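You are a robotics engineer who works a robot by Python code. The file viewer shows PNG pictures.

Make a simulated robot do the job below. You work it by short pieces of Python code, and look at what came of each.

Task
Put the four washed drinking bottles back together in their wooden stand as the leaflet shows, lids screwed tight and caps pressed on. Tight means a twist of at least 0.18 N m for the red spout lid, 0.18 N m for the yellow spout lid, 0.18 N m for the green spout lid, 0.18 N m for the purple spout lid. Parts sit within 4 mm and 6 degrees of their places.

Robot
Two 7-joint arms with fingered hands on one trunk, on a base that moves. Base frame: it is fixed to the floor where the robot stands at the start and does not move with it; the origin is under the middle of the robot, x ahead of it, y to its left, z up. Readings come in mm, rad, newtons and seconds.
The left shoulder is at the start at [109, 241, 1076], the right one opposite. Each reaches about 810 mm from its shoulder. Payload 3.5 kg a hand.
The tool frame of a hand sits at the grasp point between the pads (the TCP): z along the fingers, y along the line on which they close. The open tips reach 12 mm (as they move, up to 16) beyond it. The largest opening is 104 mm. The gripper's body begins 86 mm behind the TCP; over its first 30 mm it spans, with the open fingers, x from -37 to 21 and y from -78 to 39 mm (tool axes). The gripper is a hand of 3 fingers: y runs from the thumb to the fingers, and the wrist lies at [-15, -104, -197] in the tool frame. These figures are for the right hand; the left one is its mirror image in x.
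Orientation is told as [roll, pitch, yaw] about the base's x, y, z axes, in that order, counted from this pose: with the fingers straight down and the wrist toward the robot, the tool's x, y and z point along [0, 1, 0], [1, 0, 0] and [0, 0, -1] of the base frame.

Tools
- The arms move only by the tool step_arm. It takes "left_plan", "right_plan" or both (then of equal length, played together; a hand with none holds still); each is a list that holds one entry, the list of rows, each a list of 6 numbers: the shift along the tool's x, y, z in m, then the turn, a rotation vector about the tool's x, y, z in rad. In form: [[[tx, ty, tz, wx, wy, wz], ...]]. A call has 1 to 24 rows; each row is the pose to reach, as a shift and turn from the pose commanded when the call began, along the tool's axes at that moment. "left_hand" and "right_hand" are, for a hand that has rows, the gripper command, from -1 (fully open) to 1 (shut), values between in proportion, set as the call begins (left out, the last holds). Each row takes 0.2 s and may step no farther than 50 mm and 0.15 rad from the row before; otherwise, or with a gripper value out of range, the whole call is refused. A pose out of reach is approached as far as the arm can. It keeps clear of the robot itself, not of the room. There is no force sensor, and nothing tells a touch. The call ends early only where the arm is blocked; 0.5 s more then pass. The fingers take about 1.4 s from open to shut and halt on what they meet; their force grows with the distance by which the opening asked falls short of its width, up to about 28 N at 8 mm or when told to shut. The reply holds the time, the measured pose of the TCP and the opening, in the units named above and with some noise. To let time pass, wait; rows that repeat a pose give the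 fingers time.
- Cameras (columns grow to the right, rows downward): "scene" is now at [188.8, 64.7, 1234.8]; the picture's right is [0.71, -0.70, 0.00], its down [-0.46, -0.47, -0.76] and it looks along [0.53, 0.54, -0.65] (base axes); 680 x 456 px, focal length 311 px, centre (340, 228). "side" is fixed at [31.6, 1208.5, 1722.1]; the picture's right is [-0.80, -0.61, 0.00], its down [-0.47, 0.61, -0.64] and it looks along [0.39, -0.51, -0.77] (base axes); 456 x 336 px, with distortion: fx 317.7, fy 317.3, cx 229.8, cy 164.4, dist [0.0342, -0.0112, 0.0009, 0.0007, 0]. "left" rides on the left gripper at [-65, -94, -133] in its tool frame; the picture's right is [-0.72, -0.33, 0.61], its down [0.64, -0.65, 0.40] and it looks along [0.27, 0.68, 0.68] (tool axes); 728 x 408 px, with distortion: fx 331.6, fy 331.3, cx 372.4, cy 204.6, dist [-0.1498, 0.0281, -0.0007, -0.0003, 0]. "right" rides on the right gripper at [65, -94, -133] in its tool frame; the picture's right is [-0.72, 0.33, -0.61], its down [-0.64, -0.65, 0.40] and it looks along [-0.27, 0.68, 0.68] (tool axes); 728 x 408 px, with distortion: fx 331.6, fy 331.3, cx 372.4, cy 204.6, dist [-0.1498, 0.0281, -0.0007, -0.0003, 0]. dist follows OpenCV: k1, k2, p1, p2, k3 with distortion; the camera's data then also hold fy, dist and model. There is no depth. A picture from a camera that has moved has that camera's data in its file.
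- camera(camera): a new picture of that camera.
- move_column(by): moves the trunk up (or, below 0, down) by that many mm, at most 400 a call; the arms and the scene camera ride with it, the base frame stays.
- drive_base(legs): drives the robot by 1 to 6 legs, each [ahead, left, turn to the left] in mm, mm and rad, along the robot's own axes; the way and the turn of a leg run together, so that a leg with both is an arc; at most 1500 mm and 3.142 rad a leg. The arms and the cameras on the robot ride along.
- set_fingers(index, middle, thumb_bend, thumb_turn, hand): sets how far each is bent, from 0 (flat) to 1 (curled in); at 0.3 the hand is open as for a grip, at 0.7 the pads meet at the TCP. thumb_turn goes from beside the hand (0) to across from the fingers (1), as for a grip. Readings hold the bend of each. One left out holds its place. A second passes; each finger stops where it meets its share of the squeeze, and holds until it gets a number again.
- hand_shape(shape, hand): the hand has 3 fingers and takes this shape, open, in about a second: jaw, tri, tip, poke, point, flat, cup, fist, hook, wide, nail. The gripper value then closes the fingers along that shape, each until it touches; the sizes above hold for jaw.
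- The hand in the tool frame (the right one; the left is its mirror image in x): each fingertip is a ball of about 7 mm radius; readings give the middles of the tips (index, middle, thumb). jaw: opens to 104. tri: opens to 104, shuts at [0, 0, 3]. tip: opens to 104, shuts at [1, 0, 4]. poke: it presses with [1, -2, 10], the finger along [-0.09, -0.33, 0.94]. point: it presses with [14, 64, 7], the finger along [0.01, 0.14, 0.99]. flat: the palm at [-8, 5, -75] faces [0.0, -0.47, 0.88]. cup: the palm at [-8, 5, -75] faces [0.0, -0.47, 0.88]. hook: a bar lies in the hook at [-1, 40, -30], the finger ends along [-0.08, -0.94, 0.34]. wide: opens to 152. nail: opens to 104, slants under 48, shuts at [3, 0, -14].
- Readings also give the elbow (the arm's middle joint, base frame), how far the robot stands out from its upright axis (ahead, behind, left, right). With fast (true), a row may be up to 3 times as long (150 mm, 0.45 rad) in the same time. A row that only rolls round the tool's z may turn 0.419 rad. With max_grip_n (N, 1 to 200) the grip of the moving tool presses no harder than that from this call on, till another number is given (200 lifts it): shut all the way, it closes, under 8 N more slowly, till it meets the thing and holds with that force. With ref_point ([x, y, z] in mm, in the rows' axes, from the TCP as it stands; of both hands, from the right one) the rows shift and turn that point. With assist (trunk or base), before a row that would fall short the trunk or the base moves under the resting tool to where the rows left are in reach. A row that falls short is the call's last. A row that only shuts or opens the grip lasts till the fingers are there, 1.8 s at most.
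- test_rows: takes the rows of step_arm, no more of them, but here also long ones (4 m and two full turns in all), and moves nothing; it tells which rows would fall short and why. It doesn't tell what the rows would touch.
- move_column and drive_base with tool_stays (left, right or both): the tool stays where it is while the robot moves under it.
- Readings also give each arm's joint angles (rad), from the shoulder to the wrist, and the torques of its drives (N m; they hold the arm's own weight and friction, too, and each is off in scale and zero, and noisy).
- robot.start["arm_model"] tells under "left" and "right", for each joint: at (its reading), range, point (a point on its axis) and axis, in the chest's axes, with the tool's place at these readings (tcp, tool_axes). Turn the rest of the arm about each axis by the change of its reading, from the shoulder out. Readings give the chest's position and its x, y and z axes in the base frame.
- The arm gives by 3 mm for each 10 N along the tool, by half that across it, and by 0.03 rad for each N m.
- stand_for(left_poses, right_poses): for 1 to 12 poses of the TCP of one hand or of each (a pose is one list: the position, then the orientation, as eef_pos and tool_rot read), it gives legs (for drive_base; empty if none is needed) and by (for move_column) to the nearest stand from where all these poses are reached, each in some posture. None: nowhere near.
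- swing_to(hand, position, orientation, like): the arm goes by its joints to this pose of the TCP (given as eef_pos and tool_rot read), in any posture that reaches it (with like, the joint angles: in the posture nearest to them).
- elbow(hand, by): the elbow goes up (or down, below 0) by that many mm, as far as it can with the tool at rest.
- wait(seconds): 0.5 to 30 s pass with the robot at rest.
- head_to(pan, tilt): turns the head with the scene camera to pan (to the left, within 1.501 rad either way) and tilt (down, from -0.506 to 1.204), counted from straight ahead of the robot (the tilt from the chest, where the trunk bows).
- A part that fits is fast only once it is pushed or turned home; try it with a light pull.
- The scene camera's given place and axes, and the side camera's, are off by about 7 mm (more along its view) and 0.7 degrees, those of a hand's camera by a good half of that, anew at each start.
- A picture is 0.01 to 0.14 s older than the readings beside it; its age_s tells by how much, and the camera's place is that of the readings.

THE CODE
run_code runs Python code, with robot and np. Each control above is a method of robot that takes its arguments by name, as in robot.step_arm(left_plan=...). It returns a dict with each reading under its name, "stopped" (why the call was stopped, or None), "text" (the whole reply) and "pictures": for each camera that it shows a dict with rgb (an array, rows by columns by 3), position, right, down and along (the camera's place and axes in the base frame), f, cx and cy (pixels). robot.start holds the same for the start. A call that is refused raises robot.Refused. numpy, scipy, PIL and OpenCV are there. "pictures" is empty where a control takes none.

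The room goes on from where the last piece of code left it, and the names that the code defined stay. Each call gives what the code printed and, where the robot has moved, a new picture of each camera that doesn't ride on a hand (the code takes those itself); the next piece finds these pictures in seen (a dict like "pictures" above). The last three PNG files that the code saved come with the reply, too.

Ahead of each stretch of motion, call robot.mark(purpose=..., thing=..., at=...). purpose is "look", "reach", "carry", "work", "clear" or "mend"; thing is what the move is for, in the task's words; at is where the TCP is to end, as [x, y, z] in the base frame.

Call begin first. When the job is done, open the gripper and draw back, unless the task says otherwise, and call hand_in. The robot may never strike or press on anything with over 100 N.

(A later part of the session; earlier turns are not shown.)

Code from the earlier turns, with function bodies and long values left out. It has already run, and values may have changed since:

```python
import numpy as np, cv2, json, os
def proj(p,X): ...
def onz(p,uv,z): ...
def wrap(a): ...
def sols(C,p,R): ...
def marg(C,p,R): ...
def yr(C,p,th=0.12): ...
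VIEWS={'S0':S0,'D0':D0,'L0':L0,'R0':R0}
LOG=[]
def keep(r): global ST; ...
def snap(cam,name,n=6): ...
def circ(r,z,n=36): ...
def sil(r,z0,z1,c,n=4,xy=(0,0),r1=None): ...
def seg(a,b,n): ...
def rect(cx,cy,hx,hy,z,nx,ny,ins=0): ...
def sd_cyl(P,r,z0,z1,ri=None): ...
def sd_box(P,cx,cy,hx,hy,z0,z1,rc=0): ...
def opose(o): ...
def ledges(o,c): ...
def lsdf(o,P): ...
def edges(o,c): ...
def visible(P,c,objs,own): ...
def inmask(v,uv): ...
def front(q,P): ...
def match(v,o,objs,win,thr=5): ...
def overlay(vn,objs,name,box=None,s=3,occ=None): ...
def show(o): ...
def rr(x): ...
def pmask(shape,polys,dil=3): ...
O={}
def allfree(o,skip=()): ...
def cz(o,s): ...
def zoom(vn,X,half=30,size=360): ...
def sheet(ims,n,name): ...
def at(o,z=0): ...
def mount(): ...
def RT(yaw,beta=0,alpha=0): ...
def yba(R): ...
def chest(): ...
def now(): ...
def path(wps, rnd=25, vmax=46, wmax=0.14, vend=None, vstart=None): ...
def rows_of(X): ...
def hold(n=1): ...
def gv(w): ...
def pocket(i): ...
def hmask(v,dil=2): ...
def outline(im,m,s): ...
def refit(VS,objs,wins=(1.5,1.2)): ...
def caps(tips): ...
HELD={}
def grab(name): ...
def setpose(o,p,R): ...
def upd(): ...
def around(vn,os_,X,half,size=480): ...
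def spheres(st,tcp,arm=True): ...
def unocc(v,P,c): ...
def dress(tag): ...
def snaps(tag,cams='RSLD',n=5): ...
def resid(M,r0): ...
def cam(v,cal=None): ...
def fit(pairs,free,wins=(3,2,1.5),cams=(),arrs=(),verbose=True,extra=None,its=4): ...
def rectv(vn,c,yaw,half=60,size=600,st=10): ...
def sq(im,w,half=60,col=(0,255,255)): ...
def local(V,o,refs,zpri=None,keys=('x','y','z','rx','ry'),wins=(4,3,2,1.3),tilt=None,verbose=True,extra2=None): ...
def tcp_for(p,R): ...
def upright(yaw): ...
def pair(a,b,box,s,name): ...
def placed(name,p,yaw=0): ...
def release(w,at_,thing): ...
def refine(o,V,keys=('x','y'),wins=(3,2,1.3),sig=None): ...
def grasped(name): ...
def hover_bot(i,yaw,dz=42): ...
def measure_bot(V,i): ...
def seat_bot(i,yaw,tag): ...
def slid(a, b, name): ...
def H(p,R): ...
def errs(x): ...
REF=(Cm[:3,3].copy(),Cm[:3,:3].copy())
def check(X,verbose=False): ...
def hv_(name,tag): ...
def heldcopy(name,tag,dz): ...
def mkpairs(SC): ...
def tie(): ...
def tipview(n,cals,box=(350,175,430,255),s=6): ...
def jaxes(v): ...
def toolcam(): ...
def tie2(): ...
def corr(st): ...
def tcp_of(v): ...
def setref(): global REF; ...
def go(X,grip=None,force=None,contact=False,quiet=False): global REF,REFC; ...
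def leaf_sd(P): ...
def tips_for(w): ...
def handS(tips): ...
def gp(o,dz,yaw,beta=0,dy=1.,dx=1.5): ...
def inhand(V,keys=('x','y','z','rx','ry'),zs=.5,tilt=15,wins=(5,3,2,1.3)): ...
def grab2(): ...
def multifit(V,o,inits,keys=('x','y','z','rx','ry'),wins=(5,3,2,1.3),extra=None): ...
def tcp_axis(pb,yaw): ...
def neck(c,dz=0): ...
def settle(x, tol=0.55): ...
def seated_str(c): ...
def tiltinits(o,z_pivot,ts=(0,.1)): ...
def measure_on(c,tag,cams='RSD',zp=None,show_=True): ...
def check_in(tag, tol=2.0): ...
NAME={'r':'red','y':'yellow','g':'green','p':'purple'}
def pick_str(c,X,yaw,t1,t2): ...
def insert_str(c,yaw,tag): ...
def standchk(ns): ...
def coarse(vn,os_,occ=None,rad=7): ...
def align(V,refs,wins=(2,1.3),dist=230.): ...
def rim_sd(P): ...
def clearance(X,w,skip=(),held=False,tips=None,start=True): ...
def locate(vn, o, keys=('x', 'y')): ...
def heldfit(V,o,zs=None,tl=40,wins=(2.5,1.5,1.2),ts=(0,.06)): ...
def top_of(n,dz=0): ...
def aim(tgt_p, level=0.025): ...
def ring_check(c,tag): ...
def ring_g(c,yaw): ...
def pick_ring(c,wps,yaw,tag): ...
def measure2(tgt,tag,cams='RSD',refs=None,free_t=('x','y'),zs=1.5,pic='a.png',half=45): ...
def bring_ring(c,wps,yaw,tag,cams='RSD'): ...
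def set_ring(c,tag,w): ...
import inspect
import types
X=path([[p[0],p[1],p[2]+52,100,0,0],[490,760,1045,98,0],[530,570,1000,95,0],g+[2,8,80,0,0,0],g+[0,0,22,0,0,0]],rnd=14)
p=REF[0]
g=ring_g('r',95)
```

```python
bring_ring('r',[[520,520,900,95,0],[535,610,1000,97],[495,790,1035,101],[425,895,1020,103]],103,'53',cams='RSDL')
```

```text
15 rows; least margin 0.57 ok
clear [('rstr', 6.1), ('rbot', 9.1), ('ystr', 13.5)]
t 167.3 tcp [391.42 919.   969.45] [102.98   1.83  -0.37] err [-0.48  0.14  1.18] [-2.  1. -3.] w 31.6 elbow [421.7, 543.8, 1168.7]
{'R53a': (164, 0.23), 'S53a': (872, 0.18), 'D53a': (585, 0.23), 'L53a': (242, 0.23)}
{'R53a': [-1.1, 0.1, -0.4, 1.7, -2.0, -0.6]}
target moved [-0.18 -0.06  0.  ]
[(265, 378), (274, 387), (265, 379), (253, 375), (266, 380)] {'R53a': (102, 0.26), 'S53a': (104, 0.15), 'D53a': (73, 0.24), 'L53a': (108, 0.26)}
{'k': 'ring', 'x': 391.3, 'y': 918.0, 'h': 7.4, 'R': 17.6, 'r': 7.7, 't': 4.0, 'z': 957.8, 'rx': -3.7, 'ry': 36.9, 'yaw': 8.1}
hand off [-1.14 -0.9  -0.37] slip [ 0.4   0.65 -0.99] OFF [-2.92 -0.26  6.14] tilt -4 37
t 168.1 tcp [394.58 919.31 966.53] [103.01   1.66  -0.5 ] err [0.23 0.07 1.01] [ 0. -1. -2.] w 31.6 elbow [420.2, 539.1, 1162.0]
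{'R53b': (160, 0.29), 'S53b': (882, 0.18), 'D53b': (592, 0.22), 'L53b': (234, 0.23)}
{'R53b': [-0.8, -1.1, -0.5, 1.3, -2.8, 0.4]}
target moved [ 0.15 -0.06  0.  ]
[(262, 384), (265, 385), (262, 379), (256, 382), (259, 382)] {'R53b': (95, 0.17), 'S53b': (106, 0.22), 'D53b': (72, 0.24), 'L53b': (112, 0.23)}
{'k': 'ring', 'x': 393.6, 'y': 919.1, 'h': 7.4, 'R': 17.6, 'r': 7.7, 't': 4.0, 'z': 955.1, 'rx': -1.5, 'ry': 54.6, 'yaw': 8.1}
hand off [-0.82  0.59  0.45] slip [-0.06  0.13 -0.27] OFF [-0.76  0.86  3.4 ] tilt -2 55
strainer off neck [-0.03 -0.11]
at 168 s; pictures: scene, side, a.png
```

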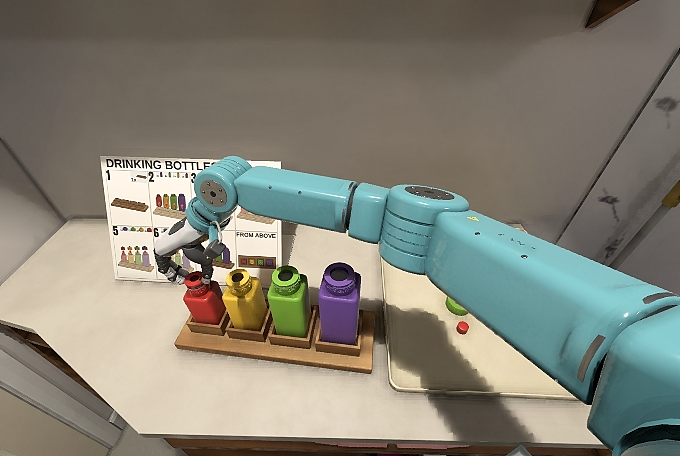

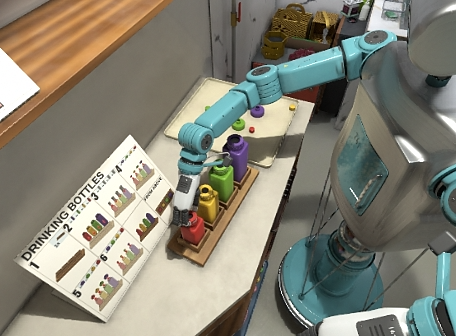

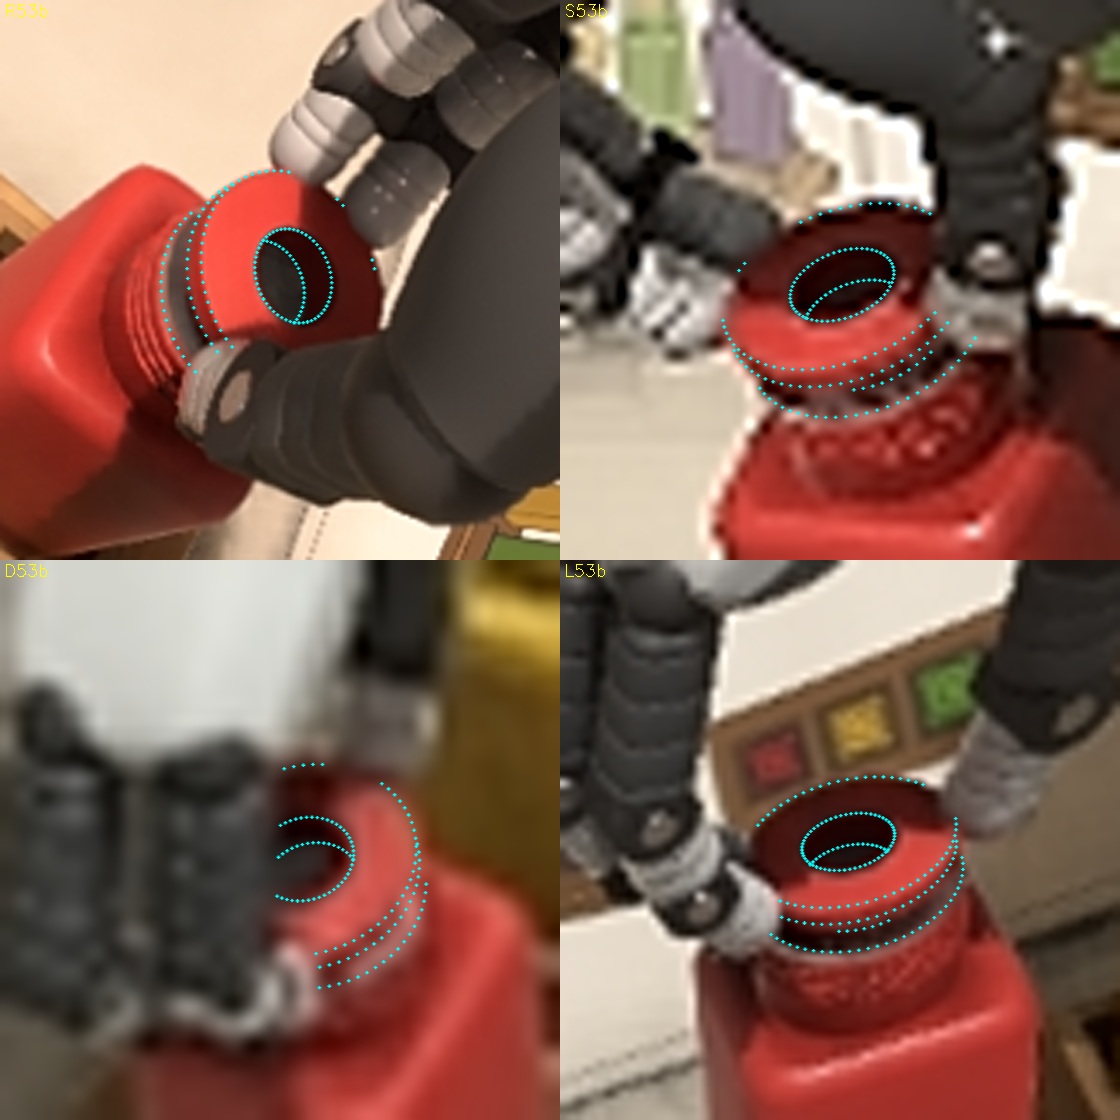

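```python
c='r';o=O['rring'];tp=top_of(c+'str');tp[:2]=.5*(tp[:2]+neck(c)[:2]);off=at(o)-tp;x0=hold()[0];e=now()[0]-REF[0]
d=np.r_[(-off+.5*e)[:2],0,0,-1.6,0];d[0]-=.25;dz=off[2]-e[2]+3.3;print('d',d[:2],'dz',dz)
r=go([x0+d-[0,0,z,0,0,0] for z in(dz*.2,dz*.6,dz)],contact=True);print(r['right_fingertips'])
r=release(49,REF[0]+[0,0,40],NAME[c]+' ring');placed(c+'ring',top_of(c+'str',-3.3));ring_check(c,'53')
```

```text
d [ 0.65 -0.77] dz 5.690811954305377
t 169.1 tcp [395.79 918.54 959.73] [102.94   0.12  -0.49] err [ 0.78  0.1  -0.1 ] [-0. -1. -3.] w 31.6 elbow [419.9, 538.4, 1162.9]
[[6.1, 22.4, 4.9], [-10.9, 20.4, 3.0], [-1.1, -23.9, 3.6]]
t 170.5 tcp [395.62 918.67 959.83] [102.95   0.14  -0.51] err [0.61 0.23 0.  ] [ 0. -0. -3.] w 46.5 elbow [419.9, 538.4, 1162.9]
{'R53': (142, 0.27), 'S53': (861, 0.18), 'D53': (554, 0.23), 'L53': (194, 0.21)}
{'R53': [-0.8, -0.8, -1.0, 2.8, -2.4, 0.4]}
[(308, 413), (306, 409), (303, 417), (304, 413), (309, 413)] {'R53': (99, 0.21), 'S53': (112, 0.12), 'D53': (77, 0.14), 'L53': (125, 0.25)}
{'k': 'ring', 'x': 394.8, 'y': 917.9, 'h': 7.4, 'R': 17.6, 'r': 7.7, 't': 4.0, 'z': 948.1, 'rx': 28.0, 'ry': 5.8, 'yaw': 0.0}
RING off strainer [ 0.39 -0.35 -3.6 ] off neck [ 0.35 -0.47 -0.6 ] tilt 28 6
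at 171 s; pictures: scene, side, b.png
```

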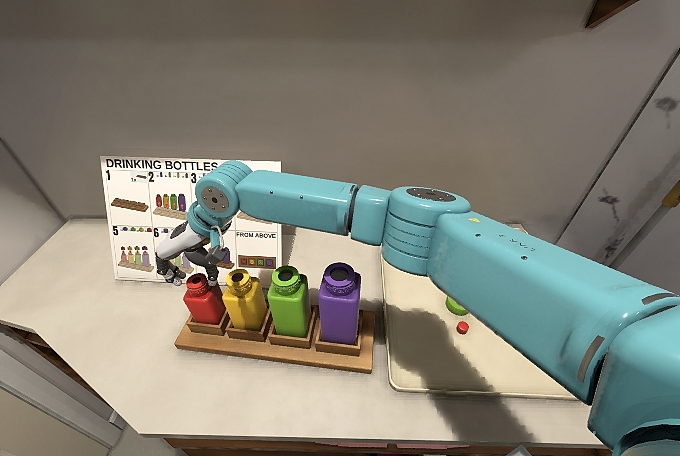

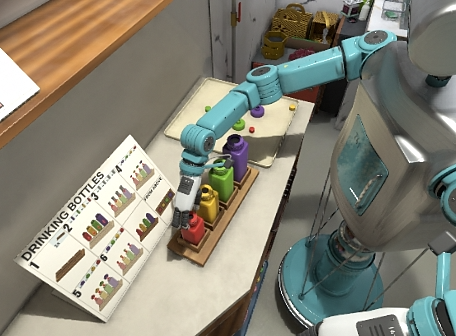

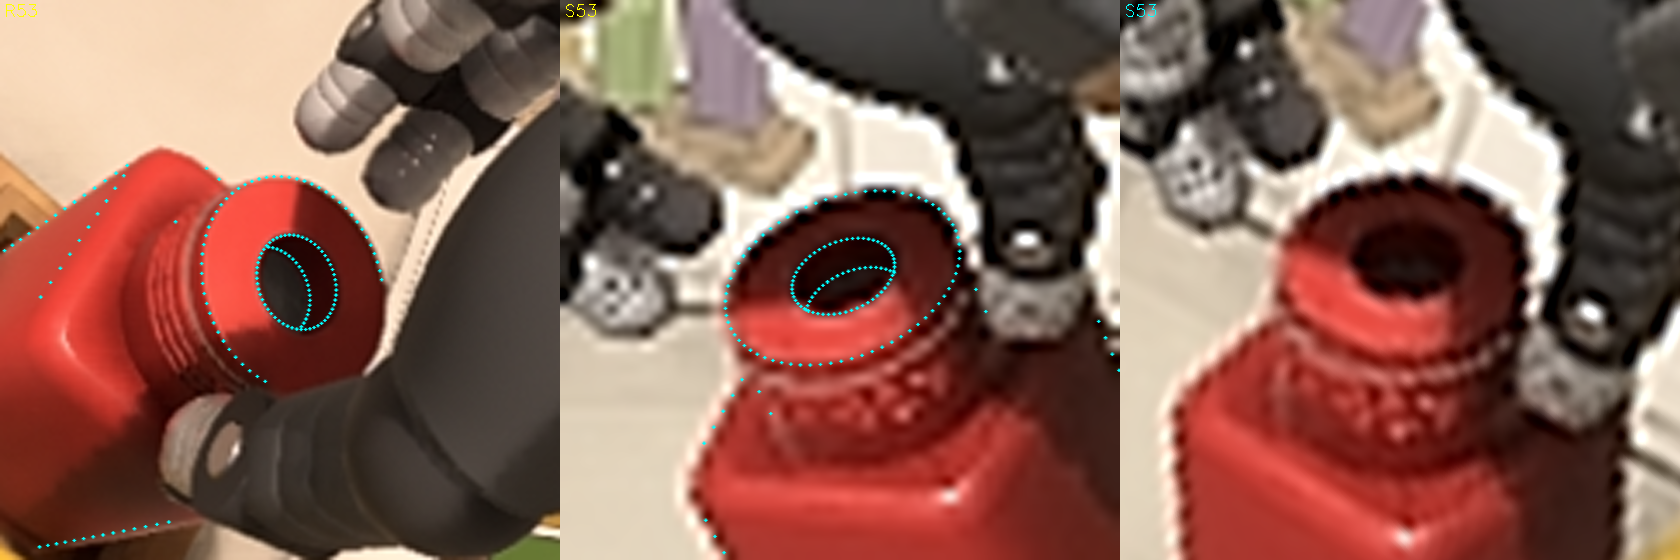

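```python
T=[]
for i in range(20):
    r=robot.camera(camera='side');T.append(r.get('right_joint torques',[np.nan]*7)+[r.get('t',np.nan)])
print(r['text'][:1500]);T=np.array(T);print(T.mean(0).round(3),T.std(0).round(3))
for l in LOG[-40:]:
    s=l.get('st',l)
    if 'right_joint torques' in s: print(s.get('t'),s['right_joint torques'],np.round(s['right_joint angles'],2))
print([n for n in VIEWS if n[0]=='R'])
```

```text
taken
[nan nan nan nan nan nan nan nan] [nan nan nan nan nan nan nan nan]
105.3 [9.27, 3.4, 4.9, 0.0, -0.01, 0.62, 0.1] [ 1.28  1.2  -1.63  1.27  1.5  -0.5   0.08]
106.2 [9.47, 4.34, 4.22, -0.17, 0.01, 0.64, 0.15] [ 1.18  1.12 -1.62  1.16  1.57 -0.4  -0.  ]
108.1 [9.59, 4.84, 4.39, -0.19, 0.11, 0.52, 0.08] [ 1.18  1.12 -1.62  1.16  1.56 -0.4  -0.  ]
112.0 [15.07, 0.13, 5.25, 1.07, 0.03, 0.67, 0.12] [ 1.51  0.19 -1.57  1.15  1.5  -0.82 -0.12]
112.7 [14.52, -0.22, 5.68, 1.4, -0.04, 0.53, 0.11] [ 1.51  0.21 -1.59  1.21  1.42 -0.77 -0.06]
114.3 [13.72, -0.9, 5.08, 0.52, 0.01, 0.67, 0.14] [ 1.46  0.2  -1.6   1.19  1.4  -0.74 -0.08]
115.9 [14.65, -0.22, 5.27, 1.06, 0.08, 0.6, 0.08] [ 1.46  0.2  -1.6   1.19  1.4  -0.74 -0.08]
119.4 [9.25, 4.18, 5.12, 0.75, -0.17, 0.31, 0.17] [ 1.23  1.12 -1.69  1.47  0.91 -0.47  0.74]
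120.2 [9.34, 4.3, 4.7, 0.33, 0.0, 0.43, 0.08] [ 1.16  1.08 -1.68  1.41  0.85 -0.42  0.78]
121.1 [9.29, 3.42, 3.68, 0.76, 0.05, 0.46, 0.08] [ 1.16  1.07 -1.68  1.4   0.85 -0.41  0.78]
122.8 [8.79, 4.16, 3.57, 0.56, 0.0, 0.1, 0.01] [ 1.16  1.07 -1.68  1.39  0.86 -0.41  0.78]
123.9 [10.05, 3.36, 4.42, -0.01, -0.08, 0.41, 0.04] [ 1.25  1.11 -1.74  1.46  0.9  -0.45  0.77]
126.5 [8.81, 0.79, 5.15, 0.83, -0.01, 0.57, 0.06] [ 1.63  1.1  -1.63  2.18  1.29 -0.89  0.28]
127.2 [9.15, 0.81, 5.05, 0.69, -0.11, 0.52, 0.13] [ 1.61  1.1  -1.63  2.18  1.27 -0.88  0.28]
128.1 [9.02, 0.72, 5.33, 1.06, 0.0, 0.46, 0.09] [ 1.6   1.1  -1.64  2.17  1.26 -0.87  0.29]
129.9 [9.09, 0.37, 5.27, 0.91, -0.07, 0.5, 0.06] [ 1.6   1.1  -1.64  2.17  1.26 -0.87  0.29]
133.4 [-0.37, -2.66, 3.98, 0.64, 0.09, 0.4, 0.1] [ 1.91  2.02 -2.44  1.57  2.01 -0.35 -0.8 ]
134.7 [-0.1, -2.46, 4.15, 0.22, 0.06, 0.14, 0.14] [ 1.89  1.95 -2.54  1.53  2.29 -0.26 -1.03]
136.0 [0.27, -2.39, 4.01, 0.28, 0.16, 0.24, 0.07] [ 1.89  1.95 -2.54  1.53  2.29 -0.26 -1.03]
137.2 [0.42, -0.15, 4.11, -0.11, 0.17, 0.17, 0.05] [ 1.74  1.95 -2.38  1.59  2.25 -0.26 -0.96]
141.0 [10.9, 1.08, 5.35, 1.5, -0.13, 0.6, 0.09] [ 1.32  0.76 -1.3   1.93  1.18 -1.08  0.29]
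141.9 [11.26, 1.22, 5.74, 1.86, 0.01, 0.55, 0.08] [ 1.31  0.75 -1.31  1.91  1.17 -1.07  0.28]
142.7 [10.77, 1.1, 4.98, 1.34, -0.09, 0.33, 0.1] [ 1.31  0.76 -1.31  1.91  1.17 -1.06  0.27]
144.1 [11.42, 1.43, 5.31, 1.48, -0.1, 0.51, 0.07] [ 1.3   0.76 -1.31  1.91  1.16 -1.06  0.27]
147.1 [3.73, 7.71, 3.74, 2.08, 0.12, 0.19, 0.18] [ 0.75  1.54 -1.49  2.03  1.92 -0.39 -1.18]
148.3 [3.89, 7.51, 3.23, 2.25, 0.13, 0.14, 0.17] [ 0.72  1.49 -1.5   1.98  1.94 -0.36 -1.23]
149.6 [3.75, 7.58, 3.29, 1.96, 0.27, 0.09, 0.06] [ 0.72  1.49 -1.5   1.98  1.94 -0.35 -1.23]
150.7 [4.72, 7.62, 3.67, 2.57, 0.2, 0.03, 0.1] [ 0.74  1.55 -1.48  2.04  1.92 -0.39 -1.18]
154.2 [12.9, 0.42, 5.57, 2.47, 0.01, 0.61, 0.1] [ 1.27  0.48 -1.27  1.59  1.2  -1.    0.03]
154.9 [12.46, -0.25, 5.42, 2.05, -0.02, 0.56, 0.1] [ 1.27  0.48 -1.27  1.58  1.2  -1.    0.01]
155.8 [11.02, -0.18, 3.85, 1.55, -0.15, 0.27, 0.08] [ 1.26  0.48 -1.27  1.57  1.19 -0.99  0.01]
157.1 [12.96, 0.55, 5.53, 2.58, 0.0, 0.56, 0.1] [ 1.26  0.48 -1.27  1.57  1.19 -0.99  0.01]
160.4 [6.02, 7.31, 4.51, 1.06, 0.32, 0.36, 0.1] [ 0.7   1.36 -1.22  1.78  1.78 -0.5  -0.86]
161.4 [6.02, 7.32, 4.5, 1.69, 0.2, 0.3, 0.06] [ 0.73  1.31 -1.29  1.72  1.84 -0.47 -0.93]
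162.7 [6.03, 7.21, 4.47, 1.65, 0.27, 0.25, 0.04] [ 0.73  1.31 -1.29  1.72  1.84 -0.47 -0.93]
163.8 [5.57, 7.58, 4.7, 1.61, 0.37, 0.37, -0.01] [ 0.75  1.36 -1.28  1.78  1.81 -0.5  -0.87]
167.3 [14.3, -0.96, 4.26, 1.89, 0.16, 0.64, 0.07] [ 1.34  0.14 -1.3   1.07  1.34 -0.97 -0.22]
168.1 [13.88, -1.31, 4.52, 2.0, 0.2, 0.59, 0.02] [ 1.34  0.14 -1.3   1.05  1.35 -0.97 -0.24]
169.1 [14.29, -1.3, 4.82, 2.06, 0.18, 0.54, 0.09] [ 1.33  0.15 -1.31  1.08  1.31 -0.95 -0.22]
170.5 [14.52, -0.77, 4.42, 2.28, 0.15, 0.5, 0.06] [ 1.33  0.15 -1.31  1.08  1.31 -0.95 -0.22]
['R0', 'R1', 'R2', 'R3', 'R4', 'R5', 'R6', 'R7', 'R8', 'R9', 'R10', 'R11', 'R12', 'R13', 'R14', 'R15', 'R16', 'R17', 'R18', 'R19', 'R20', 'R21', 'R22', 'R23', 'R24', 'R25', 'R26', 'R27', 'R28', 'R29', 'R30', 'R31', 'R32', 'R33', 'R34', 'R35', 'R36', 'R37', 'R38', 'R39', 'R40', 'R41', 'R42', 'R43', 'R44', 'R45', 'R46a', 'R46b', 'R46c', 'R47a', 'R47b', 'R48', 'R49a', 'R49b', 'R49c', 'R50a', 'R50b', 'R51', 'R52a', 'R52b', 'R52c', 'R53a', 'R53b', 'R53']
at 171 s; pictures: none, as the robot has not moved
```

```python
def bestviews(name,n=3):
    o=O[name];out=[]
    for vn,v in VIEWS.items():
        if vn[0]!='R':continue
        q=cam(v);X=at(o,12);d=X-q['position'];z=d@q['along']
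        if z<50 or np.linalg.norm(d)/z>1.45: continue
        u=np.ravel(proj(q,X))
        if 40<u[0]<690 and 35<u[1]<375:
            m=hmask(v)
            if not m[int(u[1]),int(u[0])]: out.append((round(float(np.linalg.norm(d))),vn))
    return sorted(out)[:n]
for n in['rlid','ylid','glid','plid','rcap','ycap','gcap','pcap']: print(n,bestviews(n,6))
ims=[]
for n in['rlid','ylid','glid','plid']:
    for d,vn in bestviews(n,3): ims.append(zoom(vn,at(O[n],15),42,400))
sheet(ims,3,'a.png')
```

```text
rlid [(227, 'R29'), (263, 'R28'), (337, 'R46b'), (345, 'R46c'), (346, 'R46a'), (712, 'R2')]
ylid [(566, 'R0'), (698, 'R1')]
glid [(197, 'R29'), (237, 'R28'), (661, 'R2')]
plid [(200, 'R46b'), (214, 'R46c'), (215, 'R46a'), (530, 'R0'), (669, 'R1'), (691, 'R2')]
rcap [(639, 'R2')]
ycap [(443, 'R0'), (603, 'R1')]
gcap [(267, 'R29'), (297, 'R28'), (347, 'R11'), (351, 'R8'), (384, 'R46b'), (392, 'R46a')]
pcap [(249, 'R29'), (607, 'R0'), (732, 'R1')]
at 171 s; pictures: a.png
```

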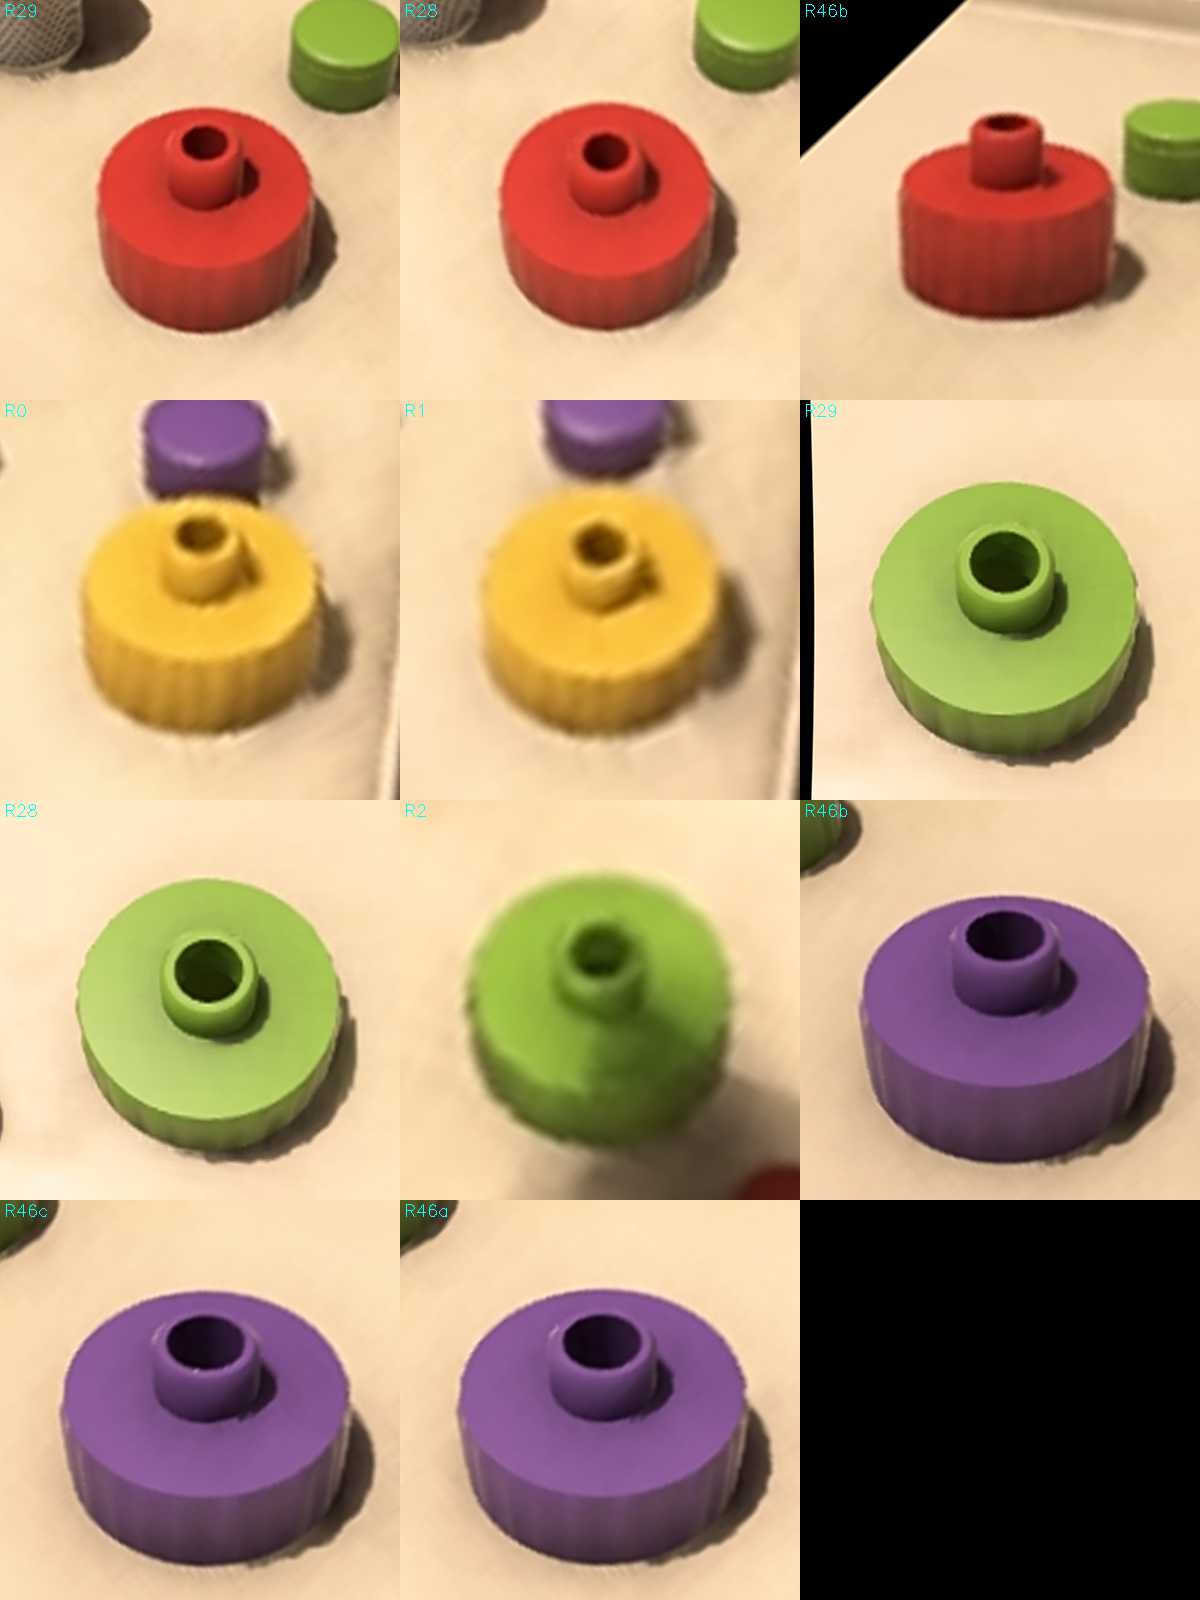

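```python
ims=[]
for n,V in [('rlid',['R29','R28','R46b','R46c','S52c']),('glid',['R29','R28','S53']),('plid',['R46b','R46c','R46a','S52c'])]:
    o=O[n];i='rygp'.index(n[0]);res=[]
    for vn in V:
        x=dict(o);x.update(h=20.5,H=33.,sR=7.5+i,sr=4.7+i);occ=[x]+[y for y in O.values() if y is not o]
        d=coarse(vn,[x],occ);q=cam(vn);X0=at(x,20);X1=onz(q,proj(q,X0)+d,X0[2]);x['x']+=X1[0]-X0[0];x['y']+=X1[1]-X0[1]
        fit([(vn,x,occ)],[(x,k) for k in('x','y','h','H','R','sR','sr')],wins=(3,2,1.3),verbose=False);print(n,vn,show(x))
        if vn in V[:3:2]: ims.append(around(vn,[x],at(x,15),42,400))
sheet(ims,3,'a.png')
```

```text
rlid R29 {'k': 'lid', 'x': 698.8, 'y': 411.8, 'h': 22.9, 'H': 35.0, 'R': 21.4, 'sR': 7.5, 'sr': 4.5}
rlid R28 {'k': 'lid', 'x': 699.3, 'y': 411.8, 'h': 22.8, 'H': 35.0, 'R': 21.4, 'sR': 7.5, 'sr': 4.4}
rlid R46b {'k': 'lid', 'x': 697.7, 'y': 409.8, 'h': 21.8, 'H': 34.2, 'R': 21.5, 'sR': 5.6, 'sr': 4.9}
rlid R46c {'k': 'lid', 'x': 696.9, 'y': 409.3, 'h': 21.8, 'H': 34.1, 'R': 21.4, 'sR': 5.7, 'sr': 4.8}
Traceback (most recent call last):
  File "code94", line 7, in <module>
    fit([(vn,x,occ)],[(x,k) for k in('x','y','h','H','R','sR','sr')],wins=(3,2,1.3),verbose=False);print(n,vn,show(x))
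    ~~~^^^^^^^^^^^^^^^^^^^^^^^^^^^^^^^^^^^^^^^^^^^^^^^^^^^^^^^^^^^^^^^^^^^^^^^^^^^^^^^^^^^^^^^^^^^
ValueError: need at least one array to concatenate
at 171 s; pictures: none, as the robot has not moved
```

```python
ims=[]
for n,V in [('rlid',['R29','R28','R46b','S52c']),('glid',['R29','R28']),('plid',['R46b','R46c','R46a'])]:
    o=O[n];i='rygp'.index(n[0]);res=[]
    for vn in V:
        x=dict(o);x.update(h=22.,H=34.,sR=7.5+i,sr=4.7+i);occ=[x]+[y for y in O.values() if y is not o]
        d=coarse(vn,[x],occ);q=cam(vn);X0=at(x,20);X1=onz(q,proj(q,X0)+d,X0[2]);x['x']+=X1[0]-X0[0];x['y']+=X1[1]-X0[1]
        try: fit([(vn,x,occ)],[(x,k) for k in('x','y','h','H','R','sR','sr')],wins=(3,2,1.3),verbose=False)
        except ValueError: continue
        print(n,vn,show(x))
        if vn in V[:3:2]: ims.append(around(vn,[x],at(x,15),42,400))
sheet(ims,3,'a.png')
import dis
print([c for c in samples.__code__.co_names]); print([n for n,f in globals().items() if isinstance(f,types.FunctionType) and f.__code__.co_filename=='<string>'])
```

```text
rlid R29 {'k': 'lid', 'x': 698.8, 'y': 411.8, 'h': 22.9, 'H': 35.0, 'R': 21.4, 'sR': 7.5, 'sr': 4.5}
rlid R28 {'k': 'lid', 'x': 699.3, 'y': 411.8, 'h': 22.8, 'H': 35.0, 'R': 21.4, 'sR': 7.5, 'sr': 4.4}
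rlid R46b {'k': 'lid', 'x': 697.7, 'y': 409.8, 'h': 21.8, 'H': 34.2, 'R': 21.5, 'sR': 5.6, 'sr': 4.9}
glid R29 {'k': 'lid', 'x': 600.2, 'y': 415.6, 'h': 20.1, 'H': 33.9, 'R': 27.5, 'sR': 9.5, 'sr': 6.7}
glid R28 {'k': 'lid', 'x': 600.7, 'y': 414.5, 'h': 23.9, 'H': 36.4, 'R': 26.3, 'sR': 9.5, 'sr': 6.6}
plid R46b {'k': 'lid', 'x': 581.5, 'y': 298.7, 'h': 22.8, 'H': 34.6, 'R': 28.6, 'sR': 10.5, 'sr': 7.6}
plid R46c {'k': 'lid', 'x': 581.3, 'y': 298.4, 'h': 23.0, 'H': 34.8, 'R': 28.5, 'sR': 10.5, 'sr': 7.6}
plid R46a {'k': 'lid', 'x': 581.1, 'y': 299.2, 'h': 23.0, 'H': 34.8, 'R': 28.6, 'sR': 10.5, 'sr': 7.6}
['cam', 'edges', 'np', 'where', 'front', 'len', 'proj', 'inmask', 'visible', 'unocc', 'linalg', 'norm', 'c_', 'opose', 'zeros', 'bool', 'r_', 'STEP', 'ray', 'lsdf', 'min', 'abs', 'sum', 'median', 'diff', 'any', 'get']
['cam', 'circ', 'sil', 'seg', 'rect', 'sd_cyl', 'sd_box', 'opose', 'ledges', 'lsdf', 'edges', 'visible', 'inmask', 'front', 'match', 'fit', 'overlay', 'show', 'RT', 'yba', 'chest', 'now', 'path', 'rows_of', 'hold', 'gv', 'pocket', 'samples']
at 171 s; pictures: a.png
```

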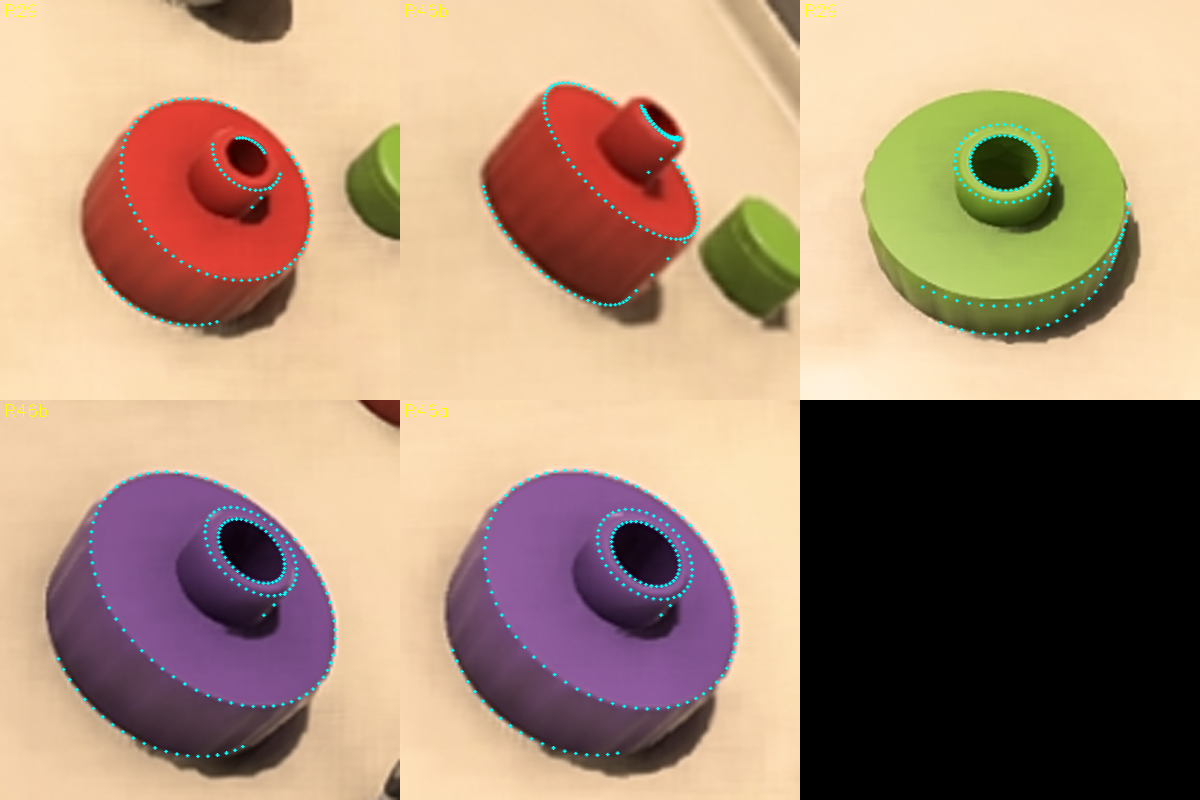

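```python
for i,c in enumerate('rygp'): O[c+'lid'].update(h=23.,H=35.,R=21.35+2.42*i,sR=7.3+i,sr=4.5+i)
O['rlid'].update(x=699.,y=411.8);O['glid'].update(x=600.4,y=415.);O['plid'].update(x=581.3,y=298.8)
def tr(X):
    t=robot.test_rows(right_plan=[rows_of(X)]);return t['text']
x0=hold()[0]
for ye in(135,145,160,-5,-15,-30):
    X=[np.r_[x0[:3],y,0,0] for y in np.linspace(103,ye,10)[1:]];print(ye,tr(X)[:420],'\n')
C=chest()
for n in['rlid','ylid','glid','plid','rcap','ycap','gcap','pcap']: print(n,at(O[n])[:2].round(),yr(C,at(O[n],15)))
for c in 'rygp': print(c,yr(C,neck(c,5)),yr(C,neck(c,5),.03))
```

```text
135 every row is in reach
right fingertips at the last pose, as now bent (base frame): [[370.0, 935.0, 955.0], [382.0, 947.0, 956.0], [419.0, 895.0, 957.0]] 

145 right hand would fall short: row 8, 9 (row 8: the arm is stretched; short by 1.0 mm and 0.052 rad; the last pose is in reach with the trunk moved by -50.0 mm; with assist the robot looks for a place from which the rows are in reach)
right fingertips at the last pose, as now bent (base frame): [[368.0, 931.0, 956.0], [377.0, 944.0, 955.0], [423.0, 899.0, 957.0]] 

160 right hand would fall short: row 6, 7, 8, 9 (row 6: the arm is stretched; short by 0.0 mm and 0.087 rad; the last pose is in reach with the trunk moved by -150.0 mm; with assist the robot looks for a place from which the rows are in reach)
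right fingertips at the last pose, as now bent (base frame): [[365.0, 923.0, 956.0], [371.0, 939.0, 955.0], [426.0, 907.0, 957.0]] 

-5 every row is in reach
right fingertips at the last pose, as now bent (base frame): [[428.0, 921.0, 956.0], [426.0, 904.0, 956.0], [364.0, 920.0, 957.0]] 

-15 right hand would fall short: row 9 (row 9: joint 2 at its end (1 is at the shoulder); short by 1.0 mm and 0.105 rad; the last pose is in reach with the trunk moved by -50.0 mm; with assist the robot looks for a place from which the rows are in reach)
right fingertips at the last pose, as now bent (base frame): [[428.0, 915.0, 956.0], [423.0, 899.0, 956.0], [365.0, 926.0, 957.0]] 

-30 right hand would fall short: row 8, 9 (row 8: joint 2 at its end (1 is at the shoulder); short by 1.0 mm and 0.122 rad; the last pose is in reach with the trunk moved by -200.0 mm; with assist the robot looks for a place from which the rows are in reach)
right fingertips at the last pose, as now bent (base frame): [[426.0, 907.0, 956.0], [418.0, 893.0, 956.0], [369.0, 934.0, 956.0]] 

rlid [699. 412.] [(-100, 90)]
ylid [687. 230.] [(-120, 70), (240, 250)]
glid [600. 415.] [(-120, 250)]
plid [581. 299.] [(-120, 250)]
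rcap [538. 408.] [(-120, 250)]
ycap [477. 188.] [(-120, 250)]
gcap [764. 417.] [(-60, 60)]
pcap [739. 251.] [(-90, 50)]
r [(10, 130)] [(0, 130)]
y [(-40, 170)] [(-50, 170)]
g [(-120, -110), (-60, 250)] [(-120, -100), (-80, 250)]
p [(-120, -100), (-40, 250)] [(-120, -80), (-60, 250)]
at 171 s; pictures: scene, side
```

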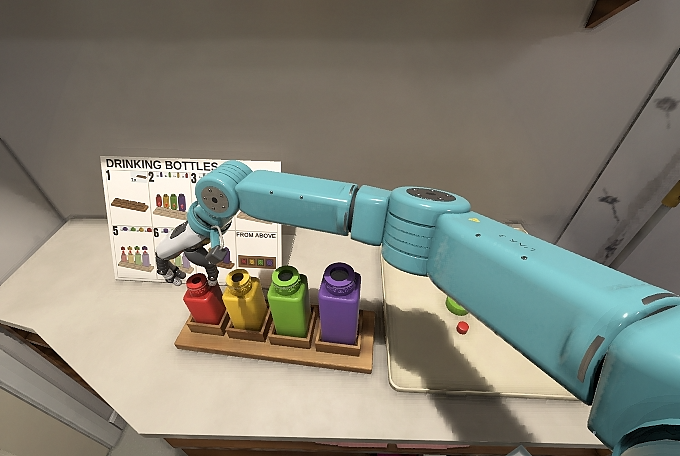

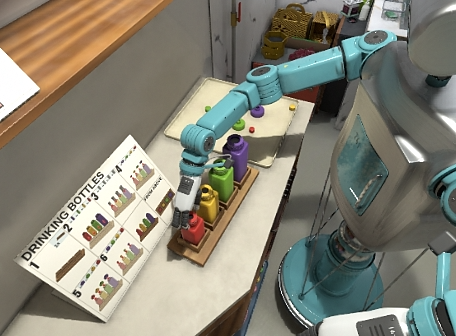

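```python
def lid_g(c,yaw):
    g=gp(O[c+'lid'],15.,yaw,dy=1.5,dx=2.5);return g
def pick_lid(c,wps,yaw,tag,F=12):
    o=O[c+'lid'];w=2*o['R']+15;g=lid_g(c,yaw)
    X=path(wps+[g+[0,0,30,0,0,0]],rnd=14);check(X);assert clearance(X[1:],w+6,start=False)>3;assert clearance([g+[0,0,30,0,0,0],g],w,start=False,skip=(c+'lid',))>3
    robot.mark(purpose='reach',thing=NAME[c]+' spout lid',at=g[:3].round().tolist())
    r=go(X,grip=gv(w));V=snaps(tag+'a','R');x0=at(o);locate(V[0],o);assert np.linalg.norm(at(o)-x0)<6
    g=lid_g(c,yaw);r=go([g+[0,0,z,0,0,0] for z in(18,6,0)],contact=True)
    V=snaps(tag+'b','R');locate(V[0],o);p,R=now();rel=R.T@(at(o)-p);print('lid in tool',rel);assert abs(rel[0]+2.5)<3 and abs(rel[1]+1.5)<3.5
    r=go(hold(),grip=1,force=F,contact=True)
    if r['right_grip_width']>2*o['R']+2: r=go(hold(),contact=True)
    print(r['right_fingertips']);grasped(c+'lid');t=np.array(r['right_fingertips']);HELD['p'][1]=(t[2,1]+t[:2,1].mean())/2
    robot.mark(purpose='carry',thing=NAME[c]+' spout lid',at=neck(c,5).round().tolist())
    x0=hold()[0];r=go([x0+[0,0,z,0,0,0] for z in(6,18,30)]);print(r['right_fingertips']);V=snaps(tag+'c','RSD')
    upd();heldfit(V,o,zs=1.5);grab2();print(HELD['p'],HELD['R'][:,2])
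    sheet([around(n,[o],at(o,15),50,560) for n in V[:2]],2,'b.png')
p=REF[0];g=lid_g('r',70)
pick_lid('r',[[p[0],p[1],p[2]+50,103,0,0],[490,820,1040,97,0],[600,620,1000,84,0],g+[-4,14,85,1,0,0]],70,'54')
```

```text
17 rows; least margin 0.58 ok
clear [('rlid', 10.5), ('yring', 25.3), ('ystr', 31.3)]
clear [('gcap', 30.7), ('glid', 41.5), ('ylid', 80.0)]
t 174.3 tcp [698.35 412.97 854.73] [69.86 -0.26  0.01] err [-0.46 -1.05  0.59] [-3.  1. -0.] w 56.2 elbow [445.3, 206.5, 1174.9]
refined {'x': (699.3, 0.0), 'y': (411.7, -0.2)} {'R54a': (113, 0.21)}
   from [699.  411.8] free z [698.6  411.1  807.69]
t 175.3 tcp [696.43 413.41 821.15] [69.87 -0.24 -0.04] err [-1.09 -0.33 -0.12] [-1. -4. -2.] w 56.2 elbow [445.2, 221.4, 1153.2]
refined {'x': (697.8, 0.5), 'y': (411.4, -0.3)} {'R54b': (70, 0.26)}
   from [699.35 411.66] free z [698.17 411.64 805.73]
lid in tool [-1.93 -1.45 14.83]
t 177.0 tcp [696.52 413.25 821.38] [69.87 -0.28 -0.03] err [-1.01 -0.49  0.11] [-1. -5. -2.] w 37.9 elbow [445.2, 221.4, 1153.2]
[[5.6, 24.6, 3.6], [-10.2, 25.7, 3.5], [0.5, -28.6, 3.3]]
t 178.1 tcp [697.63 413.62 851.52] [69.83  0.12 -0.07] err [ 0.11 -0.3   0.21] [ 2.  2. -3.] w 37.9 elbow [444.5, 207.7, 1175.5]
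[[5.6, 24.6, 3.6], [-10.2, 25.7, 3.5], [0.5, -28.6, 3.3]]
[(237, 320), (235, 317), (233, 317), (237, 321), (232, 315)] {'R54c': (65, 0.14), 'S54c': (144, 0.22), 'D54c': (112, 0.19)}
{'k': 'lid', 'x': 699.0, 'y': 411.8, 'h': 23.0, 'H': 35.0, 'R': 21.4, 'sR': 7.3, 'sr': 4.5, 'z': 835.0, 'rx': 10.0, 'ry': 6.3, 'yaw': -0.0}
[-1.92 -1.31 16.56] [-0.01 -0.01 -1.  ]
at 178 s; pictures: scene, side, b.png
```

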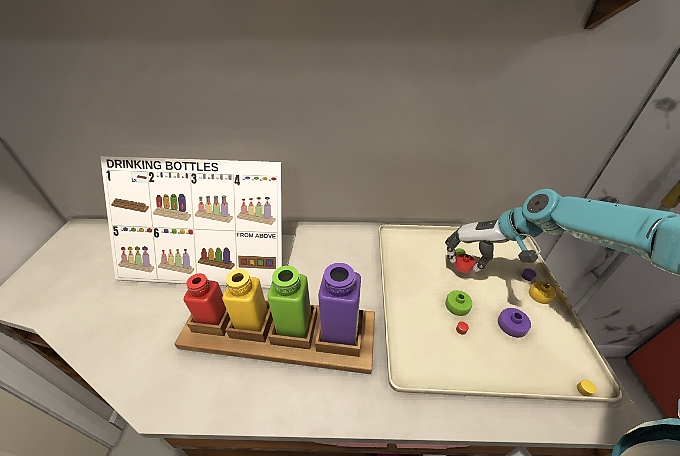

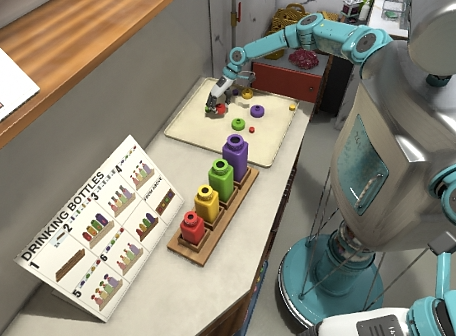

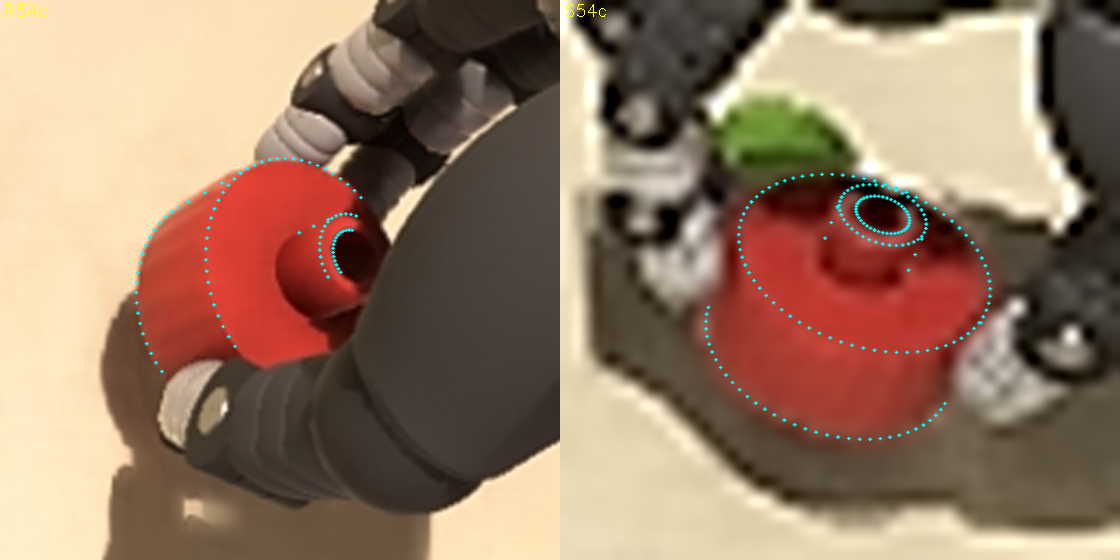

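```python
def ltop(c,dz=0):
    p=top_of(c+'ring',dz);p[:2]=.4*p[:2]+.6*neck(c)[:2];return p
def bring_lid(c,wps,yaw,tag,cams='RSD'):
    hv=aim2(ltop(c,8),yaw);wps=[list(w)+([hv[4],hv[5]] if len(w)==4 else []) for w in wps]
    X=path(wps+[hv+[4,-2,26,0,0,0],hv],rnd=14);check(X);assert clearance(X[1:],2*O[c+'lid']['R']-4,held=True,start=False)>4
    r=go(X);V=measure2(c+'ring',tag+'a',cams,half=50);o=O[c+'lid'];assert np.hypot(o['rx'],o['ry'])<120
def aim2(p,yaw,level=.03):
    if np.hypot(*HELD['R'][:2,2])>level: return tcp_axis(p,yaw)
    return np.r_[np.array(p)-RT(yaw)@HELD['p'],yaw,0,0]
bring_lid('r',[[690,430,910,72,0],[610,620,1020,92],[500,820,1050,112],[425,900,1030,121]],122,'55',cams='RSDL')
```

```text
17 rows; least margin 0.47 ok
clear [('rring', 7.4), ('rstr', 11.6), ('rbot', 14.6)]
t 181.9 tcp [390.17 917.98 978.02] [121.85   0.18  -0.08] err [ 0.05  0.08 -0.32] [ 0. -1. -4.] w 37.4 elbow [409.1, 561.4, 1182.1]
{'R55a': (180, 0.37), 'S55a': (867, 0.19), 'D55a': (666, 0.22), 'L55a': (211, 0.22)}
{'R55a': [-1.8, -0.5, -0.5, 1.0, -0.8, -1.8]}
target moved [0. 0. 0.]
[(219, 315), (218, 323), (214, 311), (213, 310), (217, 310)] {'R55a': (53, 0.29), 'S55a': (124, 0.2), 'D55a': (33, 0.11), 'L55a': (105, 0.32)}
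{'k': 'lid', 'x': 391.8, 'y': 918.0, 'h': 23.0, 'H': 35.0, 'R': 21.4, 'sR': 7.3, 'sr': 4.5, 'z': 960.2, 'rx': -8.2, 'ry': 28.7, 'yaw': 52.1}
hand off [-1.33 -1.47 -0.35] slip [ 0.7   1.6  -0.92] OFF [-2.95  0.11  4.68] tilt -8 29
at 182 s; pictures: scene, side, a.png
```

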